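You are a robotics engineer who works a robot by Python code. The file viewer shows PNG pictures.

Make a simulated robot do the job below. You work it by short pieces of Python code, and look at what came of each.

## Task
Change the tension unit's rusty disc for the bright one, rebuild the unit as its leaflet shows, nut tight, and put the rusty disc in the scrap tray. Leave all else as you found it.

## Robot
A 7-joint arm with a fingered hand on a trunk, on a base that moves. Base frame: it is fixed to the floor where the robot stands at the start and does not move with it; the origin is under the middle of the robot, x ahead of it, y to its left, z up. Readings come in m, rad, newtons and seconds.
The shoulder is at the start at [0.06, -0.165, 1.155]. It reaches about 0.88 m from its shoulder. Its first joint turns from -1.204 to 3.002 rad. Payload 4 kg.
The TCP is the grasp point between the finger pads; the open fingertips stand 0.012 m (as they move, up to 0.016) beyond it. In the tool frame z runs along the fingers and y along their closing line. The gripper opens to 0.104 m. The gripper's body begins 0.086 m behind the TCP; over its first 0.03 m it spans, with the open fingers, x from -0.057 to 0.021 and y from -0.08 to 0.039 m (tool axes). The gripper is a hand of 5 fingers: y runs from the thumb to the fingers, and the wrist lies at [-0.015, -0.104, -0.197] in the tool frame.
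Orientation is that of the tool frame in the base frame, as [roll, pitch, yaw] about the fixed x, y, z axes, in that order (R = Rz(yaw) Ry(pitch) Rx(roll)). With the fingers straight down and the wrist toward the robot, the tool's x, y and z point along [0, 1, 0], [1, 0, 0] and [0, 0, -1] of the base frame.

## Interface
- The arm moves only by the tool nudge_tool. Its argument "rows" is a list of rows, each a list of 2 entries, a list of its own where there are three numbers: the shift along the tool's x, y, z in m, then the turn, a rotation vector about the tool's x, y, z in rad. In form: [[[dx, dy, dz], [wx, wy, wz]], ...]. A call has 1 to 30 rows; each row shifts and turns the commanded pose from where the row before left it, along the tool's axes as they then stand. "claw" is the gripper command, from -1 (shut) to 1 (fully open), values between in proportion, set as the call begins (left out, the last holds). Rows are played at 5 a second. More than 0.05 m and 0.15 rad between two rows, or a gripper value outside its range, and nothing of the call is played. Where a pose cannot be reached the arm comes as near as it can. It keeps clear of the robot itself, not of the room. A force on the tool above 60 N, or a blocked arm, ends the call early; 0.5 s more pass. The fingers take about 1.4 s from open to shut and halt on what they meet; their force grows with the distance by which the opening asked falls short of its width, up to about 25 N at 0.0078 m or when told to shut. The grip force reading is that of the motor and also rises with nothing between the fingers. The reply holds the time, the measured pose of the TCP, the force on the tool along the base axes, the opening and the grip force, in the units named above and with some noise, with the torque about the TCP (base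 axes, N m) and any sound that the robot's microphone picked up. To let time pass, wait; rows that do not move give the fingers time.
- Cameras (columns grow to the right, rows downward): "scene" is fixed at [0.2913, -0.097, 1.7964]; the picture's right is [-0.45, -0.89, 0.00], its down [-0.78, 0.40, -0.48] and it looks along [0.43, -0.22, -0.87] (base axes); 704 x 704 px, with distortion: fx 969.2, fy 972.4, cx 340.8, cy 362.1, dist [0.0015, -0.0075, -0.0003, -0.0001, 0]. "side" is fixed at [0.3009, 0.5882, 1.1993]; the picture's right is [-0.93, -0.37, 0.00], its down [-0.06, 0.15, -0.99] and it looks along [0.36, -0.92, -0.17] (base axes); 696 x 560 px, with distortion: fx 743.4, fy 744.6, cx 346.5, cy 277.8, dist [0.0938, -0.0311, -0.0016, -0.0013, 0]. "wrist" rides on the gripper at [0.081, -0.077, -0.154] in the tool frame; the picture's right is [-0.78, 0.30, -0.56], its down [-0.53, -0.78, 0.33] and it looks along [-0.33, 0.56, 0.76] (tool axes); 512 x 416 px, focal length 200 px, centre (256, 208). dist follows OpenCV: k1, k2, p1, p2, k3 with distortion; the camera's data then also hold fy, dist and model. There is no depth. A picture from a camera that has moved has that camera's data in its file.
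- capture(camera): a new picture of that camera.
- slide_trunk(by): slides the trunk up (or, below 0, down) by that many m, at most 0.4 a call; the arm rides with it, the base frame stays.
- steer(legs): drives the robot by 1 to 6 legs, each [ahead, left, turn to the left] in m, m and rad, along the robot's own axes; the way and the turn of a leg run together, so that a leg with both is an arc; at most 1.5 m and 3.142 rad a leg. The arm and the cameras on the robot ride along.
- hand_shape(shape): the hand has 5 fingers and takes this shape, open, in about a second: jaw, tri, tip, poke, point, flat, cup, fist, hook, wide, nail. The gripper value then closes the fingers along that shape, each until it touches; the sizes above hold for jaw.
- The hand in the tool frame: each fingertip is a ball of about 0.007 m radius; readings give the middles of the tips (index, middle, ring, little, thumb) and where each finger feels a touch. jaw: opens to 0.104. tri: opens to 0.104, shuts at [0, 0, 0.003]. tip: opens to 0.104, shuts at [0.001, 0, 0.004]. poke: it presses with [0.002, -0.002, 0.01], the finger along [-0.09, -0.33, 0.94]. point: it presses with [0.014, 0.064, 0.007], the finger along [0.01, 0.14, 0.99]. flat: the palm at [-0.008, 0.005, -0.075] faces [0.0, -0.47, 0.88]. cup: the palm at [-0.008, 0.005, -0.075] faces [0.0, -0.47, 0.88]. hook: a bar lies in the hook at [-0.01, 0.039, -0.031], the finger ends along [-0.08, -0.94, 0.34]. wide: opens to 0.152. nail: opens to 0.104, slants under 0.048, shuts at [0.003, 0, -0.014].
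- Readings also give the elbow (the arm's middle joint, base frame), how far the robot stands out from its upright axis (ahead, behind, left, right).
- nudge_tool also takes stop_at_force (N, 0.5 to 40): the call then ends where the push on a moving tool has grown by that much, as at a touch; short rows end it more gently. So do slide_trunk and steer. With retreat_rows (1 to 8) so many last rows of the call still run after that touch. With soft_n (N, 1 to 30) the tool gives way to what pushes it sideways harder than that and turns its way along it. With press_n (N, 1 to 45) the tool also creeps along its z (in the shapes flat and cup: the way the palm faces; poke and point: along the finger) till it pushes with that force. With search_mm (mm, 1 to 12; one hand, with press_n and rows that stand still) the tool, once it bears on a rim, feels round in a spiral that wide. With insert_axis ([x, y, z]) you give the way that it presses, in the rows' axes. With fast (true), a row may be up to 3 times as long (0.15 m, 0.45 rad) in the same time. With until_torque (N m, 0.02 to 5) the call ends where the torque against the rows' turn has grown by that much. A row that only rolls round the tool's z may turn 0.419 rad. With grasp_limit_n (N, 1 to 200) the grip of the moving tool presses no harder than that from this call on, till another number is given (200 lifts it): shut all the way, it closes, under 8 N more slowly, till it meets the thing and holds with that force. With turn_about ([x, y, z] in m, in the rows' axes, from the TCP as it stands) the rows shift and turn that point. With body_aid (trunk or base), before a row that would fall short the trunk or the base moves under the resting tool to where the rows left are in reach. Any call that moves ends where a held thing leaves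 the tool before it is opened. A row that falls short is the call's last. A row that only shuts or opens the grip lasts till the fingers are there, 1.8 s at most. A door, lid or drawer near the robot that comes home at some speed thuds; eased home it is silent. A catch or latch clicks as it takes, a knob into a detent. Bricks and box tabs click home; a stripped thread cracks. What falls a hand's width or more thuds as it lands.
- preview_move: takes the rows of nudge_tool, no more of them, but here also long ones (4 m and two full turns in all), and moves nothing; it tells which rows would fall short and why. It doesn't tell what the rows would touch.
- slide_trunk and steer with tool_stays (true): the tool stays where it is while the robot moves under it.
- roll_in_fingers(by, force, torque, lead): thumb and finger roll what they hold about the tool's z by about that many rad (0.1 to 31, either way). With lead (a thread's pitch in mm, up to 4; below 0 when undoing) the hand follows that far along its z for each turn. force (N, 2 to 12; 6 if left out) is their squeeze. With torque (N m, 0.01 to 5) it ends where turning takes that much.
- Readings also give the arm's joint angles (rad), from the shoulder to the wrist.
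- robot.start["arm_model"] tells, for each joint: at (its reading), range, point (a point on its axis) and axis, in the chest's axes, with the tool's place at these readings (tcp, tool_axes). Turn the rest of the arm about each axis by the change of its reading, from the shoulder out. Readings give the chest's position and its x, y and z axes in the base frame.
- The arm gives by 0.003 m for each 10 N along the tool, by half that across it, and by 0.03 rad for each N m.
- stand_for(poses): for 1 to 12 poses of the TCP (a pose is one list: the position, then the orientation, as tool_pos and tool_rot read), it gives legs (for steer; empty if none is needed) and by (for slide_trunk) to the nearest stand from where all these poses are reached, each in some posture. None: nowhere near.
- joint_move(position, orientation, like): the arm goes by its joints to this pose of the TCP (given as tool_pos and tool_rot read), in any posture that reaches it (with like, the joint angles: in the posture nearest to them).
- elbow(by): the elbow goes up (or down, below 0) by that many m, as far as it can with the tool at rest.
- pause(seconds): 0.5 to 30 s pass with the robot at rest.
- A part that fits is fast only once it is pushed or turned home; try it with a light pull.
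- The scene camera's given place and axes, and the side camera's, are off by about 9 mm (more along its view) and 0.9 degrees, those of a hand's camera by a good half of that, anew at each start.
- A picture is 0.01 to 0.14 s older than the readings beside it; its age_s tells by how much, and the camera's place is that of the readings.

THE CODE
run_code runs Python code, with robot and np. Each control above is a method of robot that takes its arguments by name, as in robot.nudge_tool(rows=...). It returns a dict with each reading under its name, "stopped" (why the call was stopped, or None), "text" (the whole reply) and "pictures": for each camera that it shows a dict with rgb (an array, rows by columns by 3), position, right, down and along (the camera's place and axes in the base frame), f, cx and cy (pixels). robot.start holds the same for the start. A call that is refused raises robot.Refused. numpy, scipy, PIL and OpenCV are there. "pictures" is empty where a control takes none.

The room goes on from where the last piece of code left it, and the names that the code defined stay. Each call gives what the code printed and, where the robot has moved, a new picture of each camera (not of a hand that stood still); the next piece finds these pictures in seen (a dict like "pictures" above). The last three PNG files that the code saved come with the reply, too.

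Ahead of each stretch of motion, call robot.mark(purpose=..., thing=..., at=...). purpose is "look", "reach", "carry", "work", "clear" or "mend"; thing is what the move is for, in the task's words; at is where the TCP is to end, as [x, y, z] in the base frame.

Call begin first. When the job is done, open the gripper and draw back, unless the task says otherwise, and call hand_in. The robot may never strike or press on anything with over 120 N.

Request:
begin()

```text
The code runs in /workdir/runs/start0.
time_s: 0.0
tool_pos: [0.4298, 0.1078, 1.2266]
tool_rot: [-3.139, -0.001, 1.57]
force: [-0.1, 0.6, 0.1]
torque: [0.03, -0.02, 0.0]
opening: 0.1036
grasp_force: 0.1
shape: jaw
fingertips: [[0.0059, 0.0579, 0.0031], [-0.0121, 0.059, 0.0039], [-0.0288, 0.0592, -0.0004], [-0.0431, 0.0564, -0.019], [-0.0008, -0.0594, 0.0014]]
joint angles: [2.176, 0.209, -1.354, 1.738, -1.576, 1.782, -1.618]
elbow: [0.3363, -0.2171, 1.3529]
trunk travel left (down, up): [-0.65, 0.26]
robot x, y, heading: [-0.0024, -0.0016, -0.001]
stands out: [0.505, 0.24, 0.24, 0.277]
chest position: [0.0023, -0.0012, 1.1551]
chest axes: [[1.0, 0.0, -0.0023], [0.0, 1.0, 0.001], [0.0023, -0.001, 1.0]]
at 0 s; pictures: scene, wrist, side
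```

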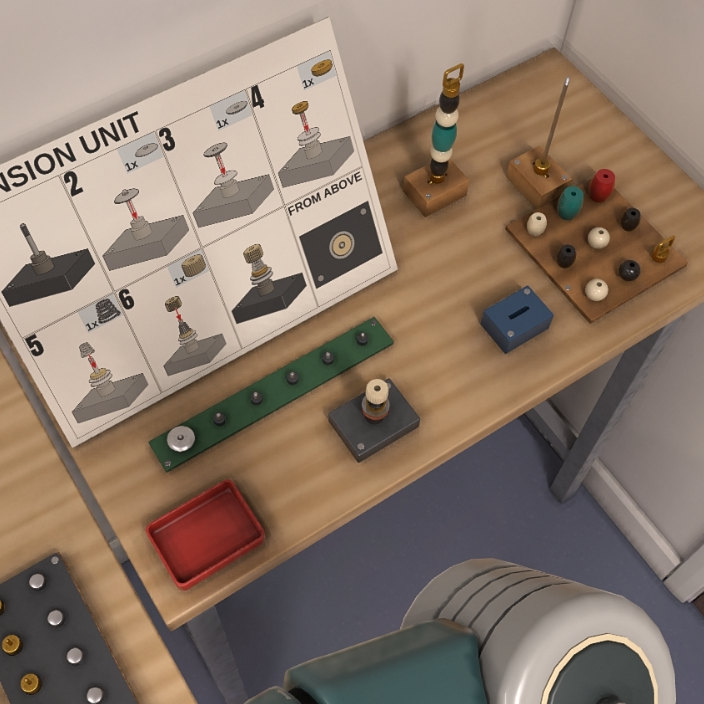

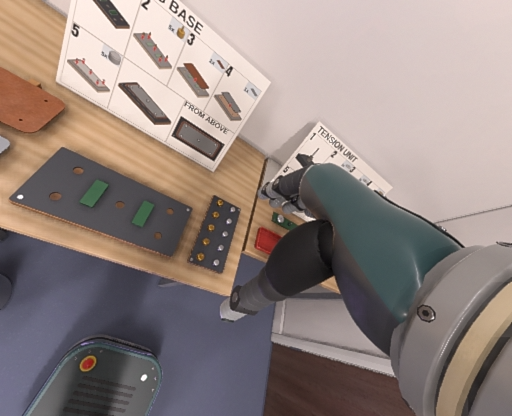

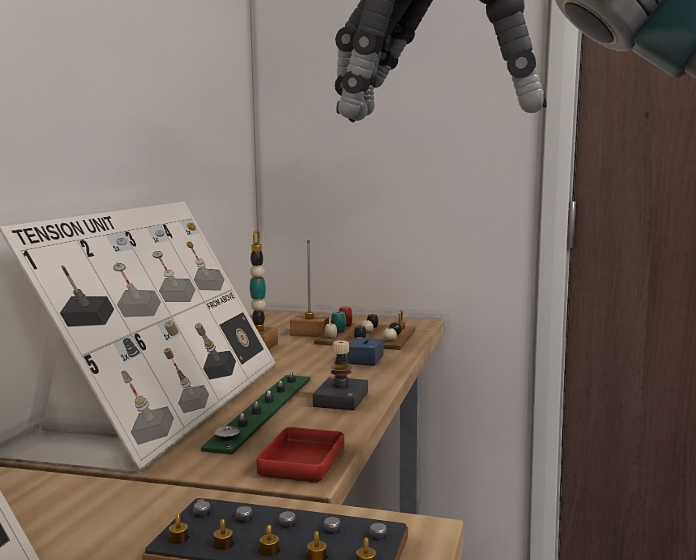

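```python
from PIL import Image
import cv2, os
print(os.getcwd())
S=robot.start
print(S.keys())
for k,v in S['pictures'].items():
    print(k,{a:b for a,b in v.items() if a!='rgb'})
print(S['arm_model'])
def crop(img,box,s,name):
    im=Image.fromarray(img).crop(box)
    im=im.resize((int(im.width*s),int(im.height*s)),Image.BICUBIC)
    im.save(name)
P=S['pictures']
crop(P['scene']['rgb'],(0,20,400,450),3,'a.png')
crop(P['scene']['rgb'],(320,360,430,470),9,'b.png')
crop(P['side']['rgb'],(290,320,390,420),10,'c.png')
```

```text
/workdir/runs/start0
dict_keys(['stopped', 'text', 'time_s', 'tool_pos', 'tool_rot', 'force', 'torque', 'opening', 'grasp_force', 'shape', 'fingertips', 'joint angles', 'elbow', 'trunk travel left (down, up)', 'robot x, y, heading', 'stands out', 'chest position', 'chest axes', 'pictures', 'arm_model'])
scene {'position': array([ 0.2913, -0.097 ,  1.7964]), 'right': array([-0.4533, -0.8914,  0.    ]), 'down': array([-0.7798,  0.3965, -0.4844]), 'along': array([ 0.4318, -0.2196, -0.8748]), 'f': 969.2, 'cx': 340.8, 'cy': 362.1, 'fy': 972.4, 'dist': array([ 0.0015, -0.0075, -0.0003, -0.0001,  0.    ]), 'model': 'radial', 'age_s': 0.055}
wrist {'position': array([0.352 , 0.1894, 1.3811]), 'right': array([ 0.2968, -0.776 ,  0.5566]), 'down': array([-0.7775, -0.5348, -0.3309]), 'along': array([ 0.5545, -0.3345, -0.762 ]), 'f': 200.1, 'cx': 256.0, 'cy': 208.0, 'age_s': 0.047}
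side {'position': array([0.3009, 0.5882, 1.1993]), 'right': array([-0.9298, -0.3681,  0.    ]), 'down': array([-0.0611,  0.1544, -0.9861]), 'along': array([ 0.363 , -0.9169, -0.1661]), 'f': 743.4, 'cx': 346.5, 'cy': 277.8, 'fy': 744.6, 'dist': array([ 0.0938, -0.0311, -0.0016, -0.0013,  0.    ]), 'model': 'radial', 'age_s': 0.043}
{'at': [2.1773, 0.21031, -1.35507, 1.73852, -1.57551, 1.78181, -1.61792], 'range': [[-1.15192, 2.96706], [-0.40143, 2.56563], [-2.56563, 2.56563], [0.03491, 2.51327], [-2.86234, 2.86234], [-2.00713, 2.00713], [-3.00197, 3.00197]], 'point': [[0.0573, -0.0938, 0.0001], [0.0573, -0.1638, 0.0002], [0.1391, -0.185, 0.0573], [0.331, -0.2155, 0.1963], [0.3377, -0.1163, 0.2281], [0.3182, 0.0962, 0.2703], [0.3515, 0.0962, 0.2265]], 'axis': [[0.0, -1.0, 0.001], [0.5719, -0.0008, -0.8203], [0.8023, -0.2081, 0.5595], [-0.5953, -0.2085, 0.776], [-0.0897, 0.9769, 0.1937], [-0.7956, 0.0467, -0.604], [0.6046, -0.0009, -0.7965]], 'slides': [False, False, False, False, False, False, False], 'tcp': [0.4234, 0.111, 0.0734], 'tool_axes': [[0.0002, 1.0, -0.001], [1.0, -0.0002, 0.0035], [0.0035, -0.001, -1.0]]}
at 0 s; pictures: a.png, b.png, c.png
```

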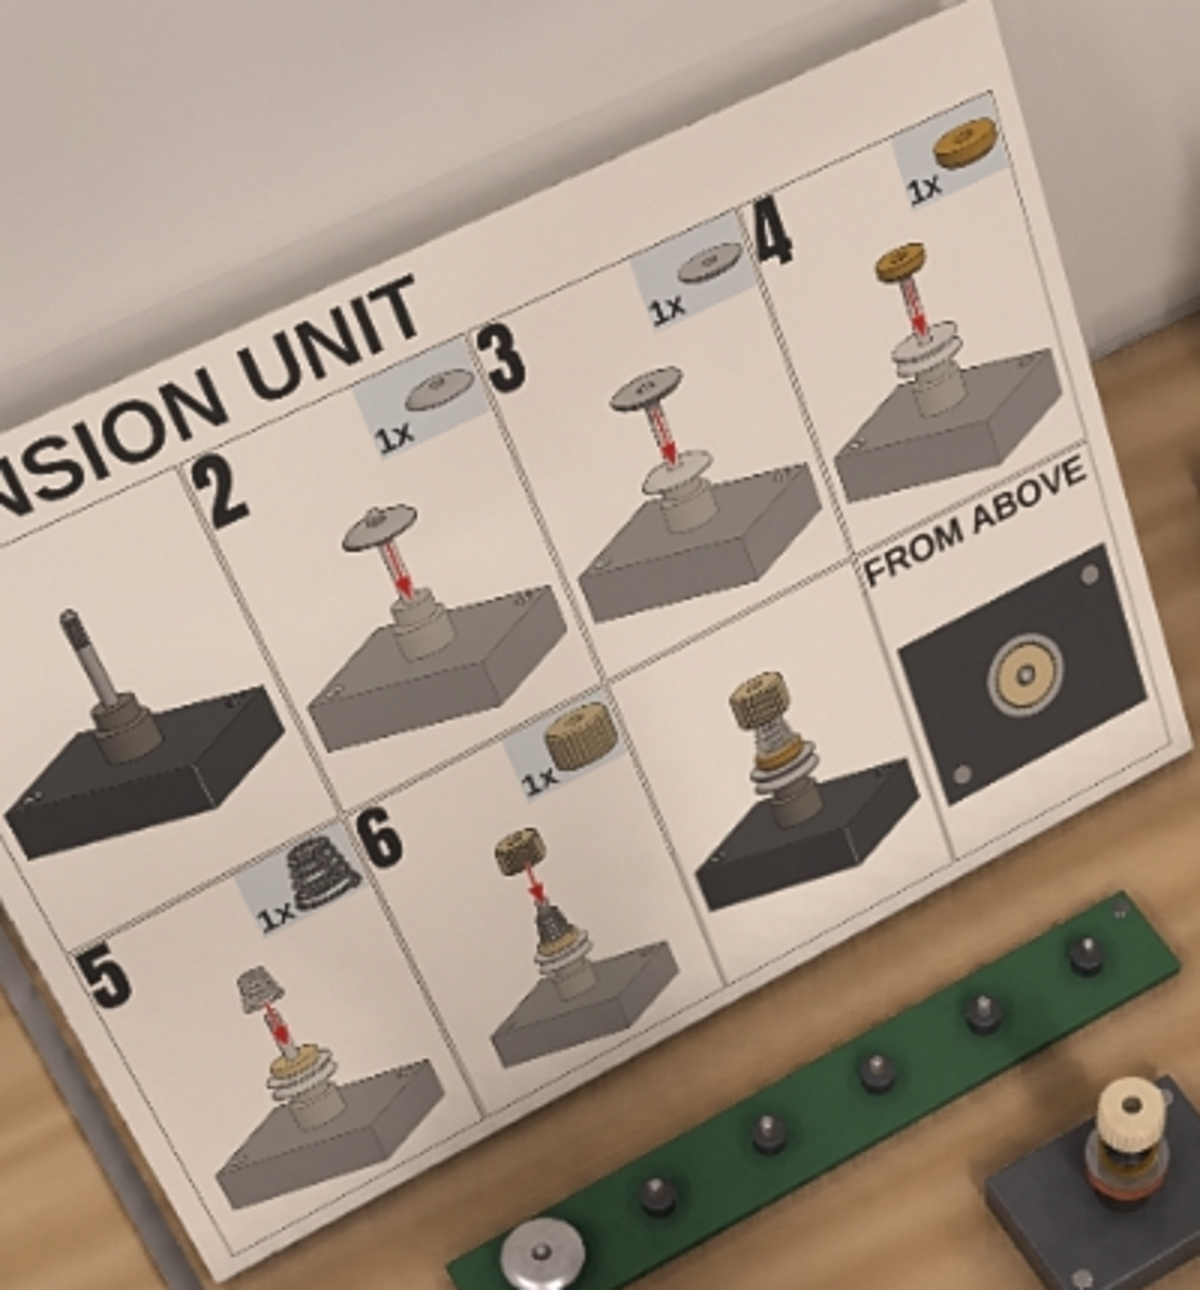

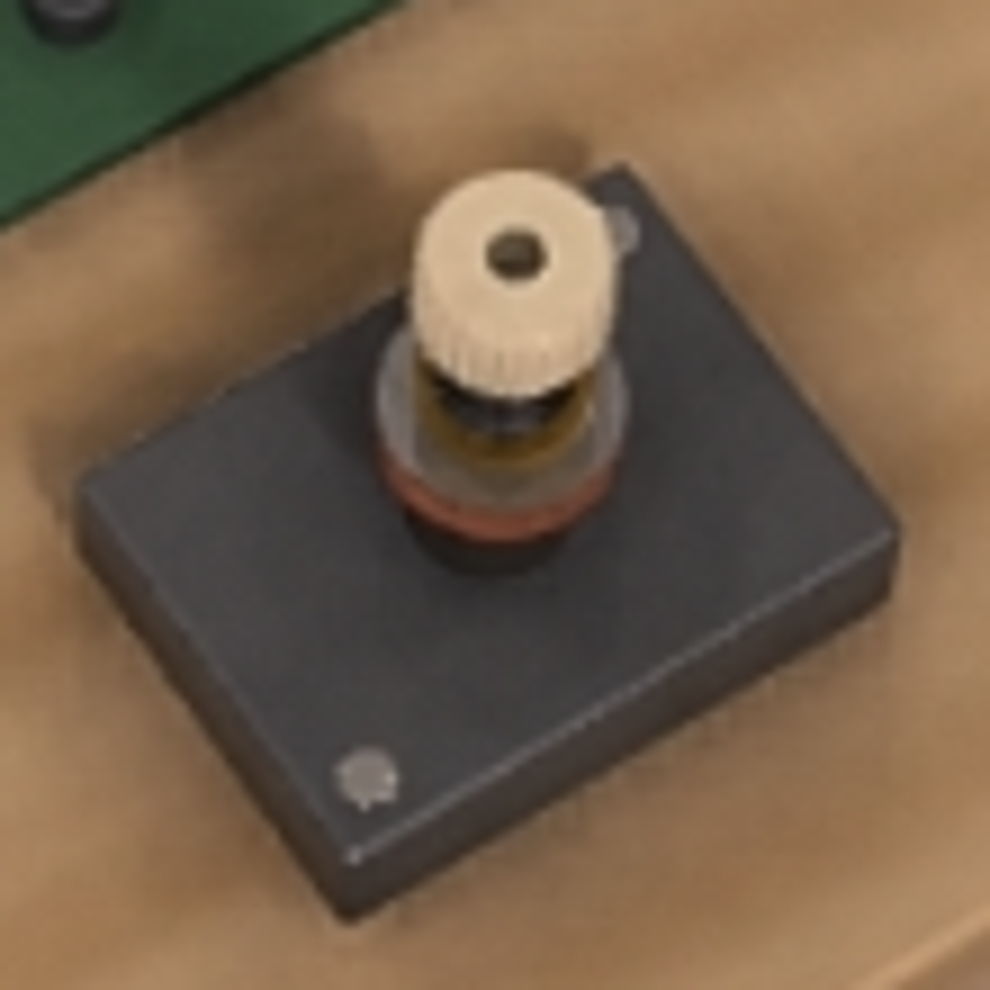

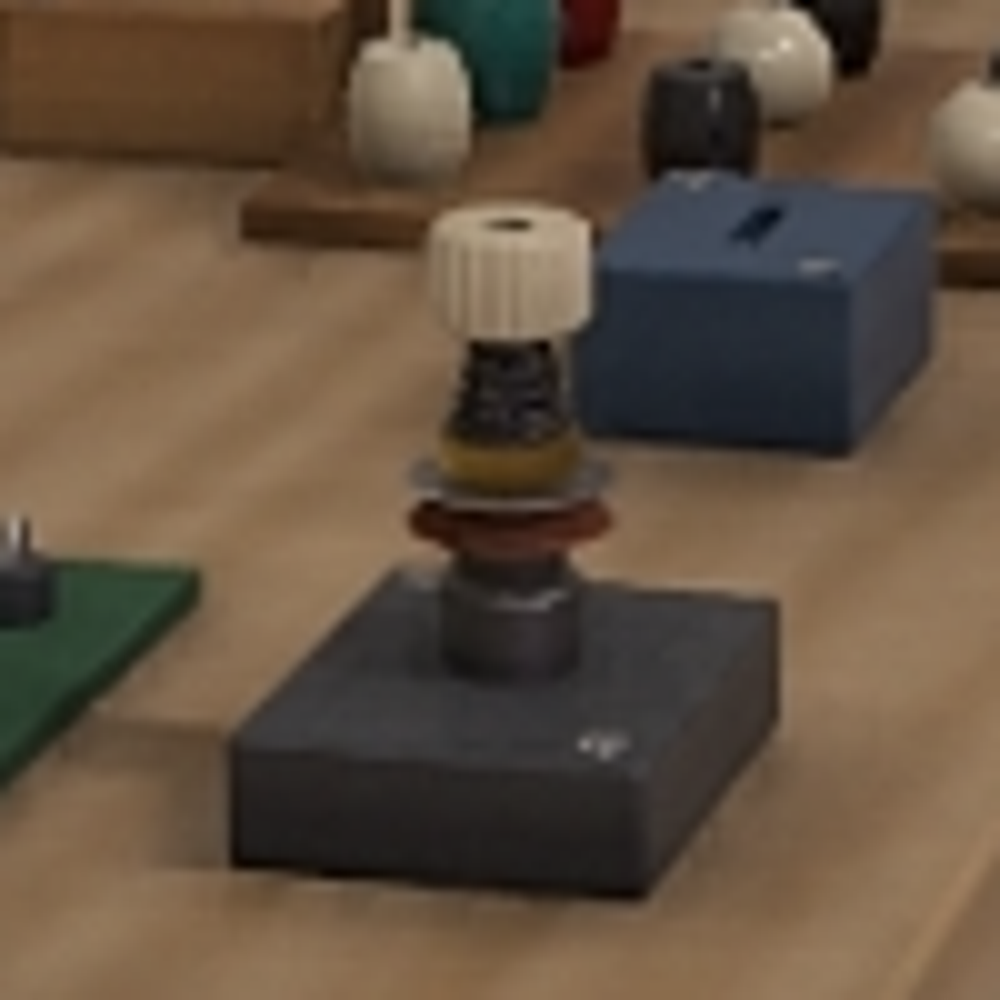

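```python
def avg(cam,n=8):
    ims=[]
    for i in range(n):
        r=robot.capture(camera=cam)
        p=r['pictures'][cam]
        ims.append(p['rgb'].astype(np.float32))
    p=dict(p); p['rgb']=np.clip(np.mean(ims,0)+0.5,0,255).astype(np.uint8)
    return p
sc0=avg('scene',10); sd0=avg('side',10)
def crop(img,box,s,name=None,gain=1.0):
    im=Image.fromarray(np.clip(img.astype(float)*gain,0,255).astype(np.uint8)).crop(box)
    im=im.resize((int(im.width*s),int(im.height*s)),Image.LANCZOS)
    if name: im.save(name)
    return im
crop(sc0['rgb'],(95,85,265,245),7,'a.png')
crop(sd0['rgb'],(50,210,260,450),5,'b.png',1.3)
crop(sd0['rgb'],(195,365,325,460),9,'c.png',1.4)
```

```text
at 0 s; pictures: a.png, b.png, c.png
```

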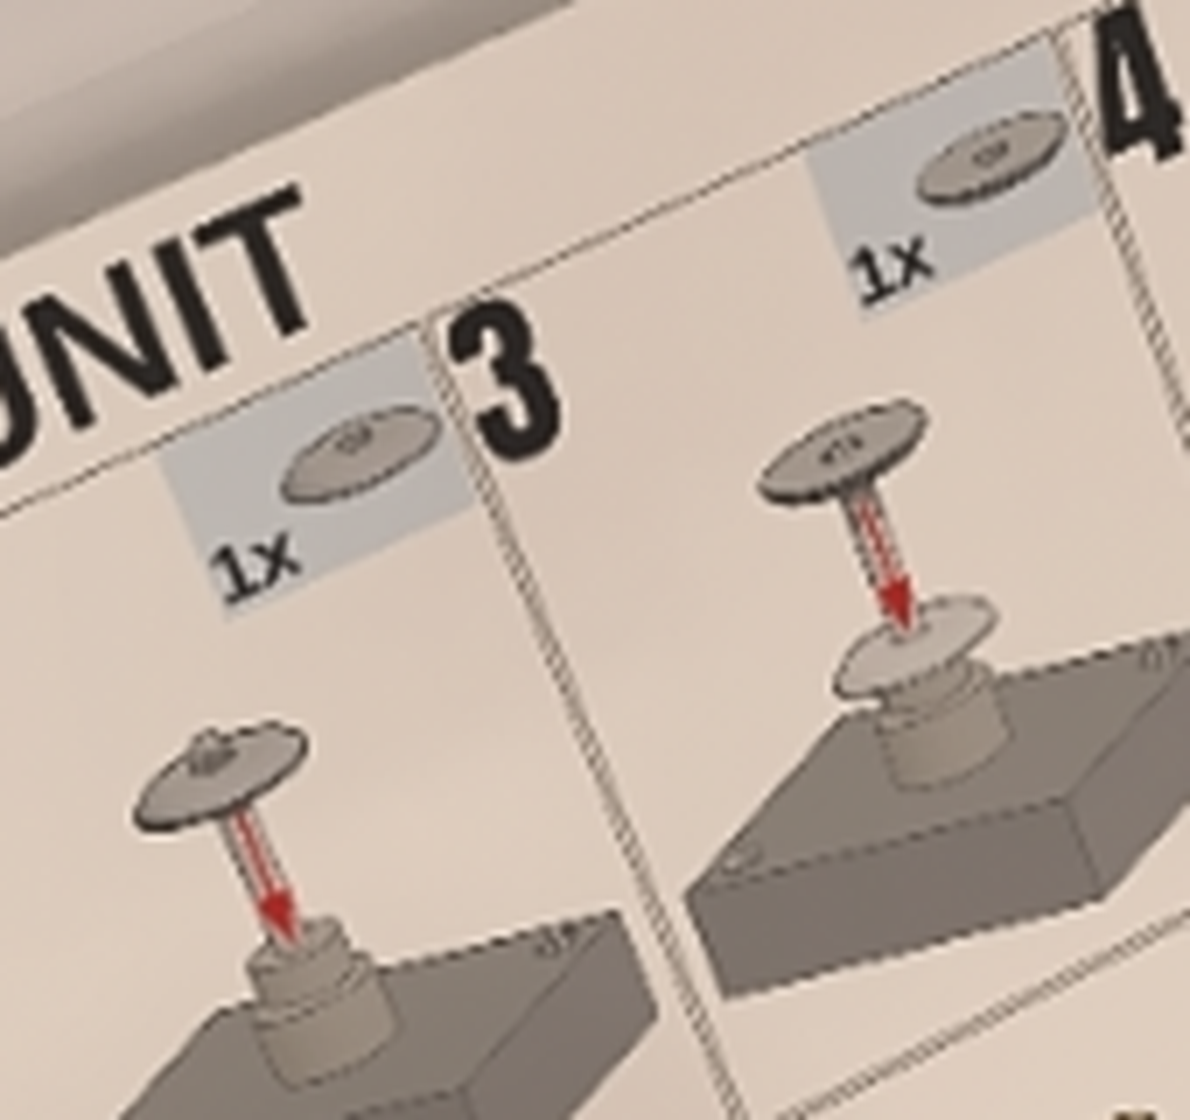

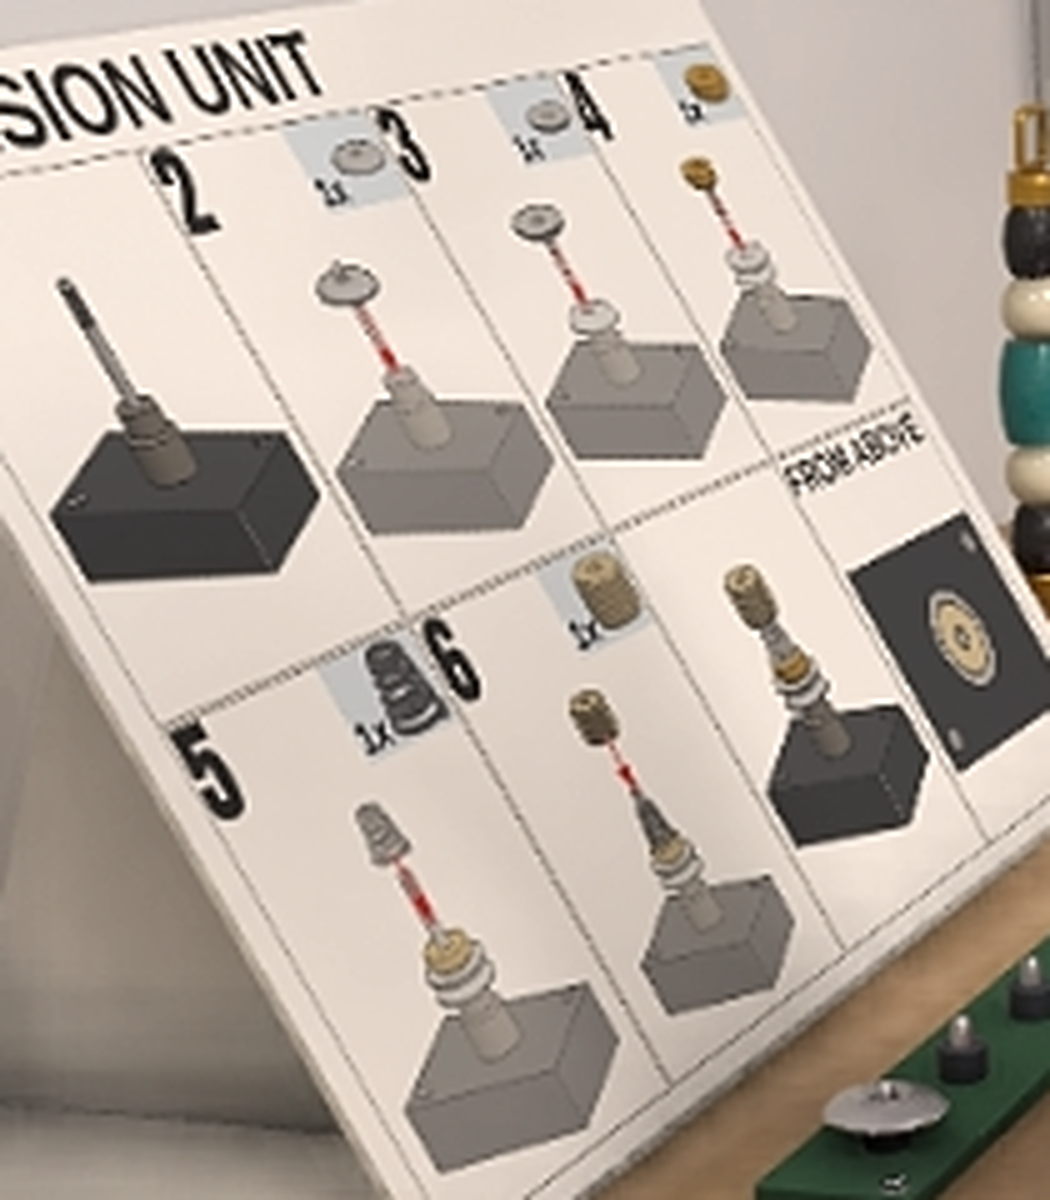

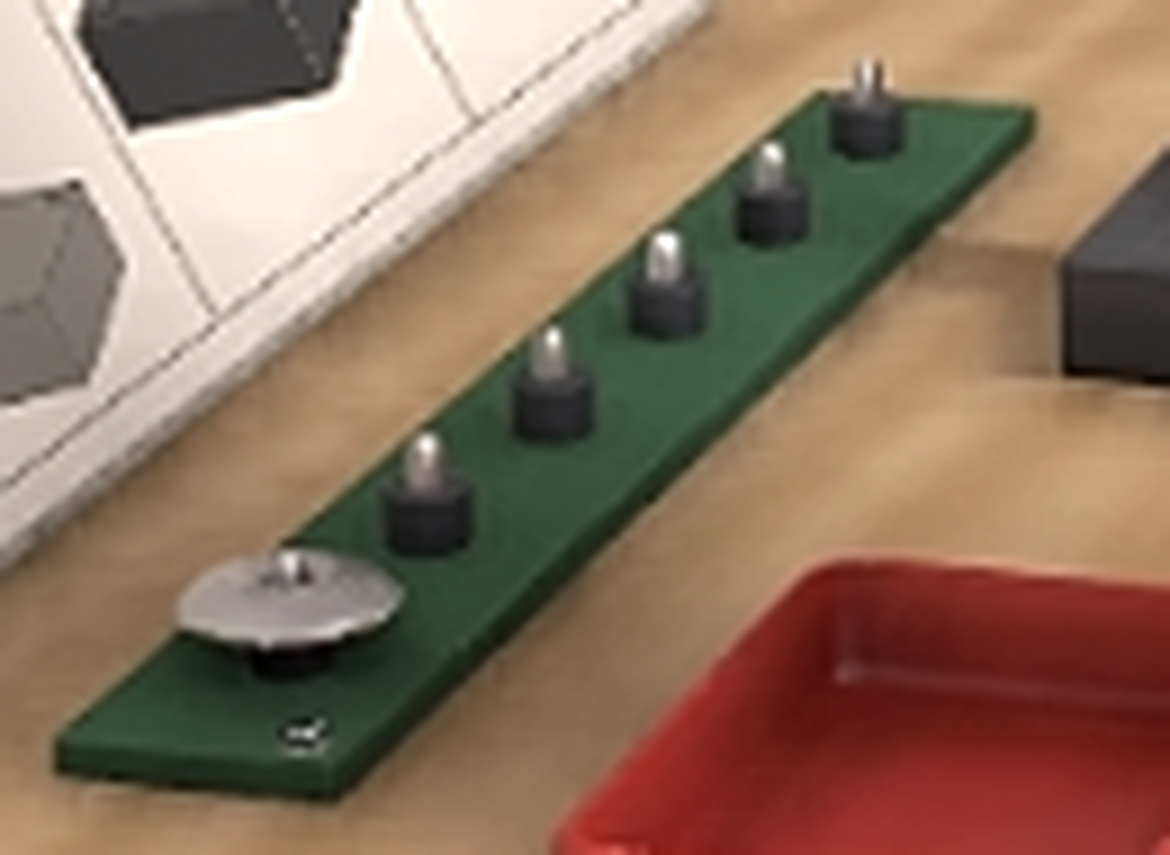

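```python
def camK(p):
    K=np.array([[p['f'],0,p['cx']],[0,p.get('fy',p['f']),p['cy']],[0,0,1.]])
    d=np.array(p.get('dist',np.zeros(5)),float)
    R=np.array([p['right'],p['down'],p['along']],float)
    u,_,vt=np.linalg.svd(R); R=u@vt
    return K,d,R,np.array(p['position'],float)
def ray(p,uv):
    K,d,R,c=camK(p)
    n=cv2.undistortPoints(np.array([[uv]],float),K,d)[0,0]
    v=R.T@np.array([n[0],n[1],1.]); return c,v/np.linalg.norm(v)
def proj(p,X):
    K,d,R,c=camK(p)
    X=np.atleast_2d(np.array(X,float))
    return cv2.projectPoints((X-c)@R.T,np.zeros(3),np.zeros(3),K,d)[0][:,0].squeeze()
def tri(*pairs):
    A=np.zeros((3,3));b=np.zeros(3)
    rs=[ray(p,uv) for p,uv in pairs]
    for c,v in rs:
        M=np.eye(3)-np.outer(v,v);A+=M;b+=M@c
    X=np.linalg.solve(A,b)
    return X,[float(np.linalg.norm(np.cross(X-c,v))) for c,v in rs]
def onz(p,uv,z):
    c,v=ray(p,uv); return c+v*(z-c[2])/v[2]
np.set_printoptions(precision=4,suppress=True)
pts={'nut':((377.3,388.2),(341.0,342.2)),
'blkA':((329.0,414.6),(313.2,394.4)),
'blkB':((359.3,455.2),(354.7,396.7)),
'blkC':((419.5,419.0),(367.8,380.0)),
'blkBbot':((358.4,462.3),(354.7,409.5)),
'p1':((180.6,437.2),(227.3,427.0)),
'p2':((219.2,415.5),(242.3,413.2)),
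'p3':((256.0,395.5),(256.2,401.2)),
'p4':((292.4,375.0),(268.7,390.5)),
'p5':((327.7,354.5),(280.6,380.7)),
'p6':((362.7,335.3),(291.3,371.4)),
}
for k,(a,b) in pts.items():
    print(k,*tri((sc0,a),(sd0,b)))
crop(sc0['rgb'],(140,300,400,480),4.6,'a.png')
crop(sd0['rgb'],(320,335,365,395),20,'b.png',1.6)
crop(sc0['rgb'],(155,415,205,465),18,'c.png',1.1)
```

```text
nut [ 0.6712 -0.3299  0.9428] [0.001246815525507493, 0.0012468155255076407]
blkA [ 0.6947 -0.2875  0.8791] [0.0009297087033721617, 0.0009297087033723804]
blkB [ 0.6381 -0.2943  0.8809] [0.0004728543639009154, 0.00047285436390084894]
blkC [ 0.6465 -0.3693  0.8808] [0.0009569508387529099, 0.0009569508387529432]
blkBbot [ 0.6379 -0.2935  0.8636] [0.00037769845833210663, 0.0003776984583320878]
p1 [ 0.7394 -0.1388  0.8807] [8.306119588678915e-05, 8.306119588677823e-05]
p2 [ 0.7444 -0.1841  0.8814] [0.0005237905398952752, 0.0005237905398955236]
p3 [ 0.7484 -0.228   0.882 ] [0.0009633470587518992, 0.0009633470587520144]
p4 [ 0.7535 -0.2729  0.8818] [0.0012446383766463623, 0.0012446383766465752]
p5 [ 0.7585 -0.3179  0.8819] [0.0009508874371650767, 0.0009508874371651005]
p6 [ 0.763  -0.3627  0.8822] [0.0014229421438625824, 0.0014229421438627075]
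at 0 s; pictures: a.png, b.png, c.png
```

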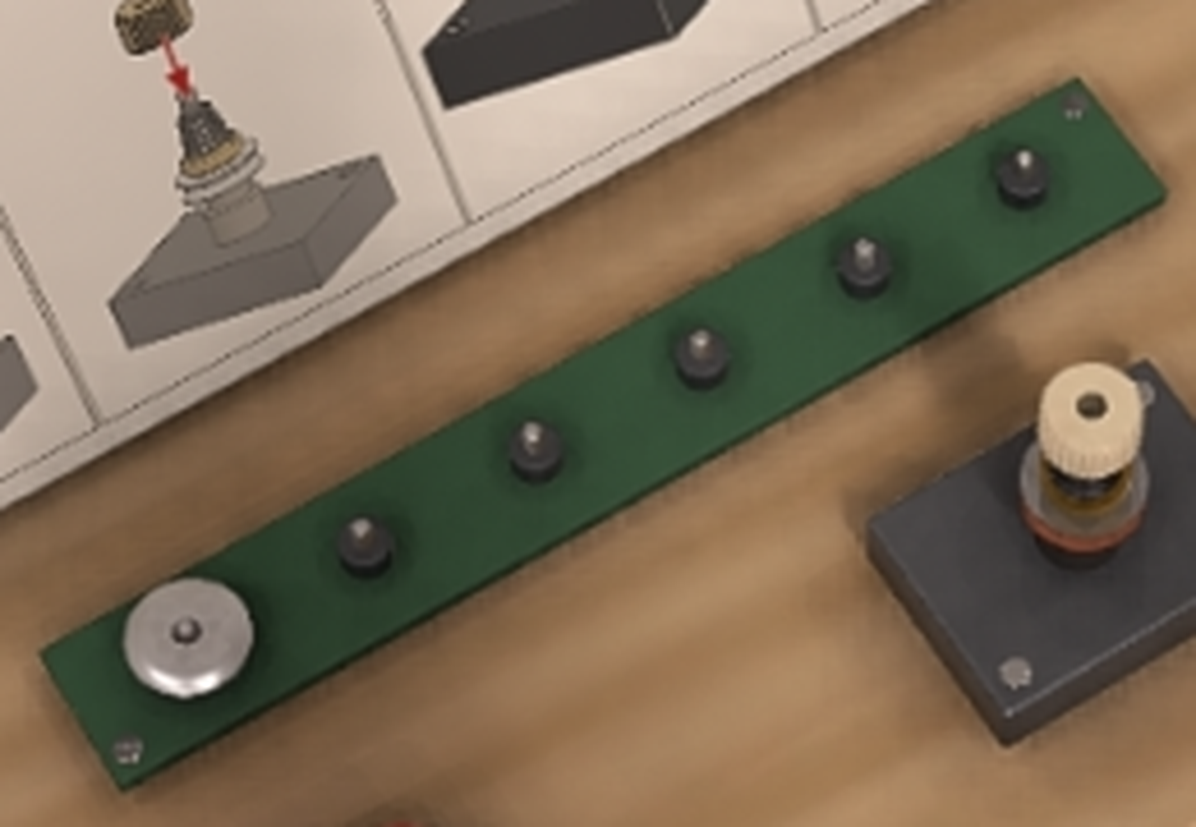

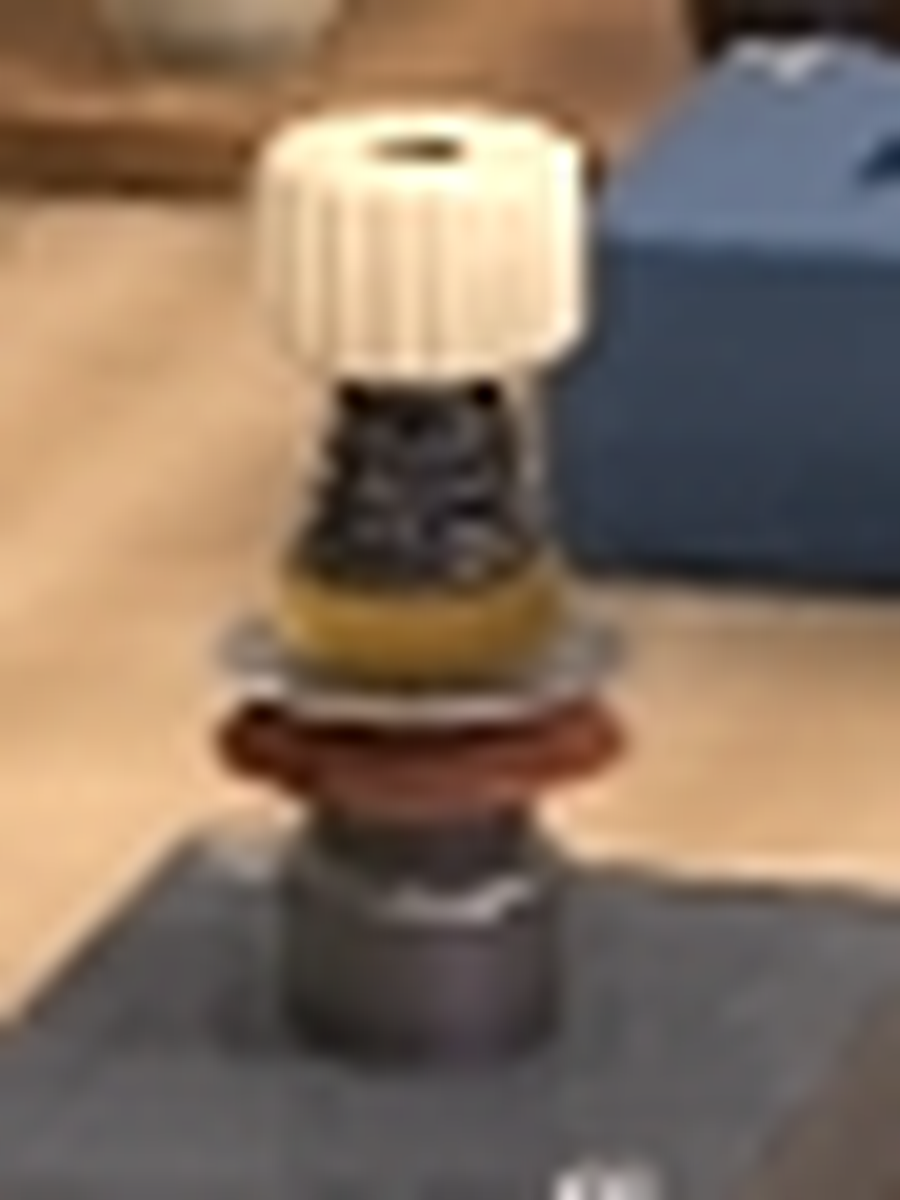

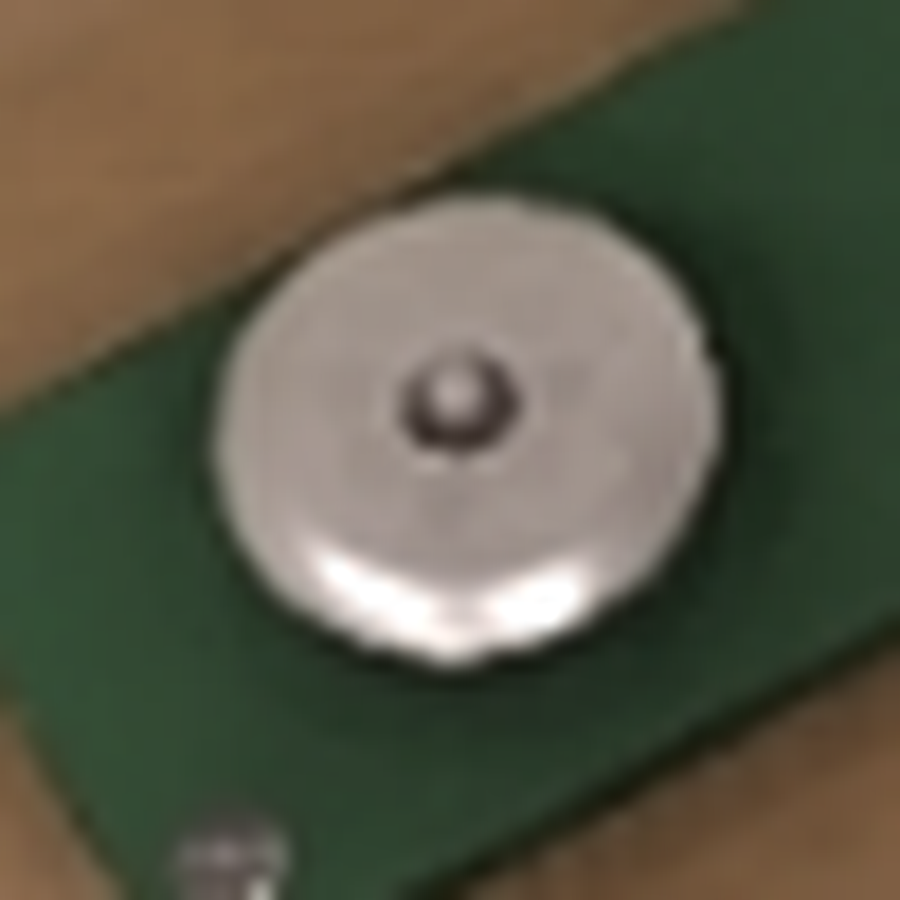

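```python
from scipy.spatial.transform import Rotation as Rot, Slerp
def Rof(r): return Rot.from_euler('xyz',r).as_matrix()
def Rdown(psi): return Rof([np.pi,0,np.pi/2+np.radians(psi)])
def state(n=4):
    rs=[robot.capture(camera='wrist') for i in range(n)]
    p=np.mean([r['tool_pos'] for r in rs],0)
    R=Rot.from_euler('xyz',[r['tool_rot'] for r in rs]).mean().as_matrix()
    return p,R,rs
p,R,rs=state(12)
print(rs[0].keys()); print(rs[0]['text'])
try:
    print(np.std([r['tool_pos'] for r in rs],0),np.std([r['force'] for r in rs],0),np.std([r['fingertips'] for r in rs],0), np.std([r['opening'] for r in rs]))
except Exception as e: print(e)
more={'leafBL':((74.5,446),(140,469)),'leafBR':((397,270),(274,365)),'leafTR':((330,18),(186,203)),
'trayNearL':((184,588),(322,470)),'trayFarL':((148,531),(258,459)),'trayFarR':((230,481),(287,428)),'trayNearR':((266,535),(343,432)),
'lampTop':((455,66),(258,231)),'rod':((567,79),(308,239)),'tabcorner':((168,628),(331,502)),'tabFarR':((555,48),(262,312))}
for k,(a,b) in more.items(): print(k,*tri((sc0,a),(sd0,b)))
```

```text
Traceback (most recent call last):
  File "code4", line 10, in <module>
    p,R,rs=state(12)
           ~~~~~^^^^
  File "code4", line 7, in state
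    p=np.mean([r['tool_pos'] for r in rs],0)
               ~^^^^^^^^^^^^
KeyError: 'tool_pos'
at 0 s; pictures: none, as the robot has not moved
```

```python
r=robot.capture(camera='wrist'); print(r.keys(), r['text'], {a:b for a,b in r['pictures']['wrist'].items() if a!='rgb'})
print(np.std([robot.capture(camera='wrist')['pictures']['wrist']['position'] for i in range(8)],0))
more={'leafBL':((74.5,446),(140,469)),'leafBR':((397,270),(274,365)),'leafTR':((330,18),(186,203)),
'trayNearL':((184,588),(322,470)),'trayFarL':((148,531),(258,459)),'trayFarR':((230,481),(287,428)),'trayNearR':((266,535),(343,432)),
'lampTop':((455,66),(258,231)),'rod':((567,79),(308,239)),'tabcorner':((168,628),(331,502)),'tabFarR':((555,48),(262,312))}
for k,(a,b) in more.items(): print(k,*tri((sc0,a),(sd0,b)))
def rows_to(p0,R0,way,step=0.04,astep=0.13):
    rows=[];p=np.array(p0,float);R=R0
    for p1,R1 in way:
        p1=np.array(p1,float)
        w=Rot.from_matrix(R.T@R1).as_rotvec()
        n=max(1,int(np.ceil(max(np.linalg.norm(p1-p)/step,np.linalg.norm(w)/astep))))
        d=(p1-p)/n
        for i in range(n):
            rows.append([(R.T@d).tolist(),(w/n).tolist()])
            R=R@Rot.from_rotvec(w/n).as_matrix()
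        p=p1
    return rows
p0=np.array(S['tool_pos']);R0=Rof(S['tool_rot'])
for psi in (0,22,40,60):
    Rt=Rdown(psi)
    way=[([0.671,-0.33,1.0],Rt),([0.671,-0.33,0.90],Rt),([0.763,-0.363,0.875],Rt),([0.739,-0.139,0.875],Rt),([0.66,-0.12,0.88],Rt)]
    rows=rows_to(p0,R0,way,0.06,0.2)
    print(psi,len(rows),robot.preview_move(rows=rows)['text'])
```

```text
dict_keys(['stopped', 'text', 'taken', 'pictures']) taken {'position': array([0.352 , 0.1894, 1.3811]), 'right': array([ 0.2968, -0.776 ,  0.5566]), 'down': array([-0.7775, -0.5348, -0.3309]), 'along': array([ 0.5545, -0.3345, -0.762 ]), 'f': 200.1, 'cx': 256.0, 'cy': 208.0, 'age_s': 0.047}
[0. 0. 0.]
leafBL [ 0.7872 -0.037   0.8644] [0.0012618727474377246, 0.0012618727474375565]
leafBR [ 0.8334 -0.4448  0.8621] [0.001653102383429617, 0.0016531023834296906]
leafTR [ 0.9808 -0.4344  1.1175] [0.0014000310707342433, 0.0014000310707344584]
trayNearL [ 0.5934 -0.0814  0.8748] [0.00022150445535334457, 0.00022150445535341388]
trayFarL [ 0.6615 -0.0713  0.8799] [0.0007843445190291483, 0.0007843445190291241]
trayFarR [ 0.6735 -0.1648  0.8789] [0.0007906992356193518, 0.0007906992356193054]
trayNearR [ 0.6054 -0.1732  0.8804] [0.0012651182151246934, 0.0012651182151247587]
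lampTop [ 0.912  -0.5446  1.065 ] [0.0012739886412564687, 0.0012739886412565403]
rod [ 0.8659 -0.6563  1.0402] [0.004138317620673725, 0.004138317620673984]
tabcorner [ 0.5707 -0.0524  0.8571] [0.0002528999213726544, 0.00025289992137264805]
tabFarR [ 1.0505 -0.8069  0.86  ] [0.0010928480175485347, 0.0010928480175484408]
0 20 would fall short: row 14 (row 14: joint 7 at its end (1 is at the shoulder); short by 0.017 m and 0.0 rad; another posture of the arm reaches the last pose; with body_aid the robot looks for a place from which the rows are in reach)
fingertips at the last pose, as now bent (base frame): [[0.717, -0.113, 0.878], [0.718, -0.13, 0.877], [0.718, -0.147, 0.881], [0.716, -0.162, 0.9], [0.6, -0.119, 0.879]]
22 20 would fall short: row 9, 10, 11, 12, 13, 14, 15, 16, 17, 18 (row 9: joint 7 at its end (1 is at the shoulder); short by 0.009 m and 0.017 rad; another posture of the arm reaches the last pose; with body_aid the robot looks for a place from which the rows are in reach)
fingertips at the last pose, as now bent (base frame): [[0.71, -0.091, 0.878], [0.718, -0.106, 0.877], [0.724, -0.122, 0.881], [0.728, -0.137, 0.9], [0.604, -0.14, 0.879]]
40 20 would fall short: row 8, 9, 10, 11, 12, 13, 14, 15, 16, 17, 18, 19, 20 (row 8: joint 7 at its end (1 is at the shoulder); short by 0.037 m and 0.052 rad; another posture of the arm reaches the last pose; with body_aid the robot looks for a place from which the rows are in reach)
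fingertips at the last pose, as now bent (base frame): [[0.699, -0.076, 0.878], [0.711, -0.089, 0.877], [0.722, -0.102, 0.881], [0.73, -0.115, 0.9], [0.614, -0.156, 0.879]]
60 20 would fall short: row 7, 8, 9, 10, 11, 12, 13, 14, 15, 16, 17, 18, 19, 20 (row 7: joint 7 at its end (1 is at the shoulder); short by 0.047 m and 0.087 rad; another posture of the arm reaches the last pose; with body_aid the robot looks for a place from which the rows are in reach)
fingertips at the last pose, as now bent (base frame): [[0.683, -0.065, 0.878], [0.698, -0.073, 0.877], [0.713, -0.081, 0.881], [0.725, -0.09, 0.9], [0.629, -0.169, 0.879]]
at 0 s; pictures: scene, wrist, side
```

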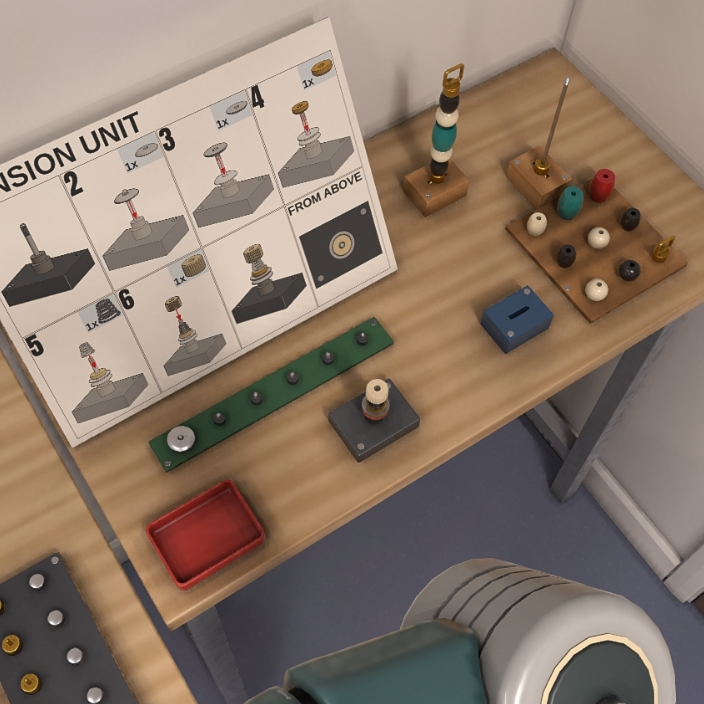

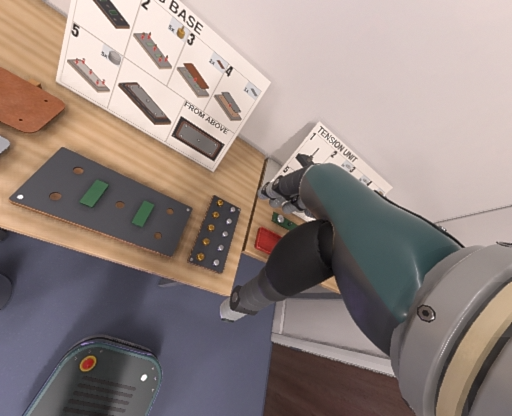

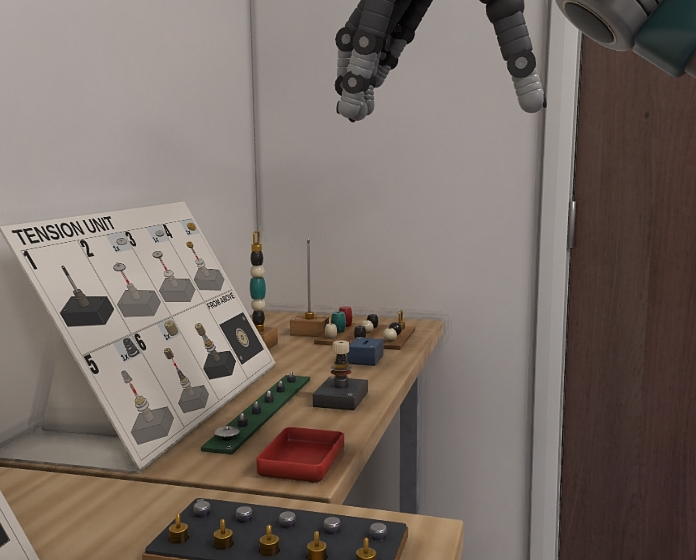

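```python
from scipy.optimize import least_squares
AM=S['arm_model']; q_at=np.array(AM['at']); PT=np.array(AM['point']); AX=np.array(AM['axis']); AX/=np.linalg.norm(AX,axis=1)[:,None]
RNG=np.array(AM['range']); chest=np.array(S['chest position']); CR=np.array(S['chest axes']).T
def fk(q,dz=0,base=(0,0,0)):
    R=np.eye(3);t=np.zeros(3);pts=[]
    for i in range(7):
        pts.append(R@PT[i]+t)
        Ri=Rot.from_rotvec(AX[i]*(q[i]-q_at[i])).as_matrix()
        t=R@(PT[i]-Ri@PT[i])+t; R=R@Ri
    p=R@np.array(AM['tcp'])+t; Rt=R@np.array(AM['tool_axes']).T
    B=Rot.from_euler('z',base[2]).as_matrix()
    f=lambda x:B@(CR@x+chest+[0,0,dz])+[base[0],base[1],0]
    return f(p),B@CR@Rt,np.array([f(x) for x in pts])
q0=np.array(S['joint angles'])
print(fk(q0))
def ik(p,R,qi,dz=0,base=(0,0,0),w=0.002,ez=None):
    def res(q):
        a,b,pts=fk(q,dz,base)
        r=[(a-p)*3,Rot.from_matrix(b.T@R).as_rotvec(),w*(q-qi)]
        if ez is not None: r.append([pts[3][2]-ez])
        return np.concatenate(r)
    s=least_squares(res,np.clip(qi,RNG[:,0]+1e-3,RNG[:,1]-1e-3),bounds=(RNG[:,0],RNG[:,1]))
    return s.x,np.linalg.norm(s.fun[:6])
for psi in (-20,0,22,40):
  for ez in (1.25,1.15,1.05,0.98):
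    q,e=ik(np.array([0.671,-0.33,0.92]),Rdown(psi),np.array([1.4,0.4,-1.3,1.6,-1.5,1.2,-2.5]),ez=ez)
    print(psi,ez,q.round(2),round(e,4),fk(q)[2][3].round(3))
```

```text
(array([0.4257, 0.1103, 1.2274]), array([[-0.0009,  1.    ,  0.0005],
       [ 1.    ,  0.0009,  0.0003],
       [ 0.0003,  0.0005, -1.    ]]), array([[ 0.0596, -0.095 ,  1.155 ],
       [ 0.0596, -0.165 ,  1.155 ],
       [ 0.1416, -0.1861,  1.2118],
       [ 0.334 , -0.2165,  1.3501],
       [ 0.3407, -0.1173,  1.382 ],
       [ 0.3211,  0.0951,  1.4246],
       [ 0.3543,  0.0952,  1.3807]]))
-20 1.25 [ 2.02  0.79 -2.45  1.41 -1.78  0.71 -2.  ] 0.0 [ 0.29  -0.398  1.25 ]
-20 1.15 [ 1.56  0.95 -1.66  1.41 -2.09  1.05 -2.17] 0.0 [ 0.273 -0.43   1.15 ]
-20 1.05 [ 1.06  0.85 -0.86  1.41 -2.39  1.32 -2.4 ] 0.0 [ 0.271 -0.41   1.05 ]
-20 0.98 [ 0.84  0.61 -0.35  1.41 -2.69  1.49 -2.65] 0.0 [ 0.282 -0.355  0.98 ]
0 1.25 [ 2.04  0.82 -2.5   1.36 -1.43  0.51 -2.63] 0.0 [ 0.281 -0.406  1.25 ]
0 1.15 [ 1.55  0.99 -1.66  1.36 -1.84  0.87 -2.66] 0.0 [ 0.262 -0.439  1.15 ]
0 1.05 [ 1.03  0.88 -0.8   1.36 -2.17  1.19 -2.83] 0.0 [ 0.262 -0.418  1.05 ]
0 0.98 [ 0.84  0.68 -0.35  1.36 -2.43  1.38 -3.  ] 0.005 [ 0.272 -0.373  0.99 ]
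22 1.25 [ 1.94  0.94 -2.27  1.42 -1.45  0.55 -3.  ] 0.1319 [ 0.262 -0.432  1.219]
22 1.15 [ 1.65  1.02 -1.82  1.41 -1.64  0.74 -3.  ] 0.1291 [ 0.254 -0.445  1.166]
22 1.05 [ 1.34  1.03 -1.36  1.43 -1.82  0.9  -3.  ] 0.1437 [ 0.248 -0.446  1.115]
22 0.98 [ 1.17  1.   -1.11  1.45 -1.93  0.99 -3.  ] 0.16 [ 0.246 -0.442  1.086]
40 1.25 [ 2.06  0.91 -2.49  1.58 -1.56  0.37 -3.  ] 0.3325 [ 0.259 -0.427  1.243]
40 1.15 [ 1.9   0.99 -2.22  1.57 -1.66  0.51 -3.  ] 0.3352 [ 0.252 -0.441  1.207]
40 1.05 [ 1.68  1.05 -1.91  1.57 -1.76  0.64 -3.  ] 0.3449 [ 0.245 -0.45   1.17 ]
40 0.98 [ 1.53  1.06 -1.68  1.58 -1.83  0.73 -3.  ] 0.3551 [ 0.242 -0.453  1.145]
at 0 s; pictures: none, as the robot has not moved
```

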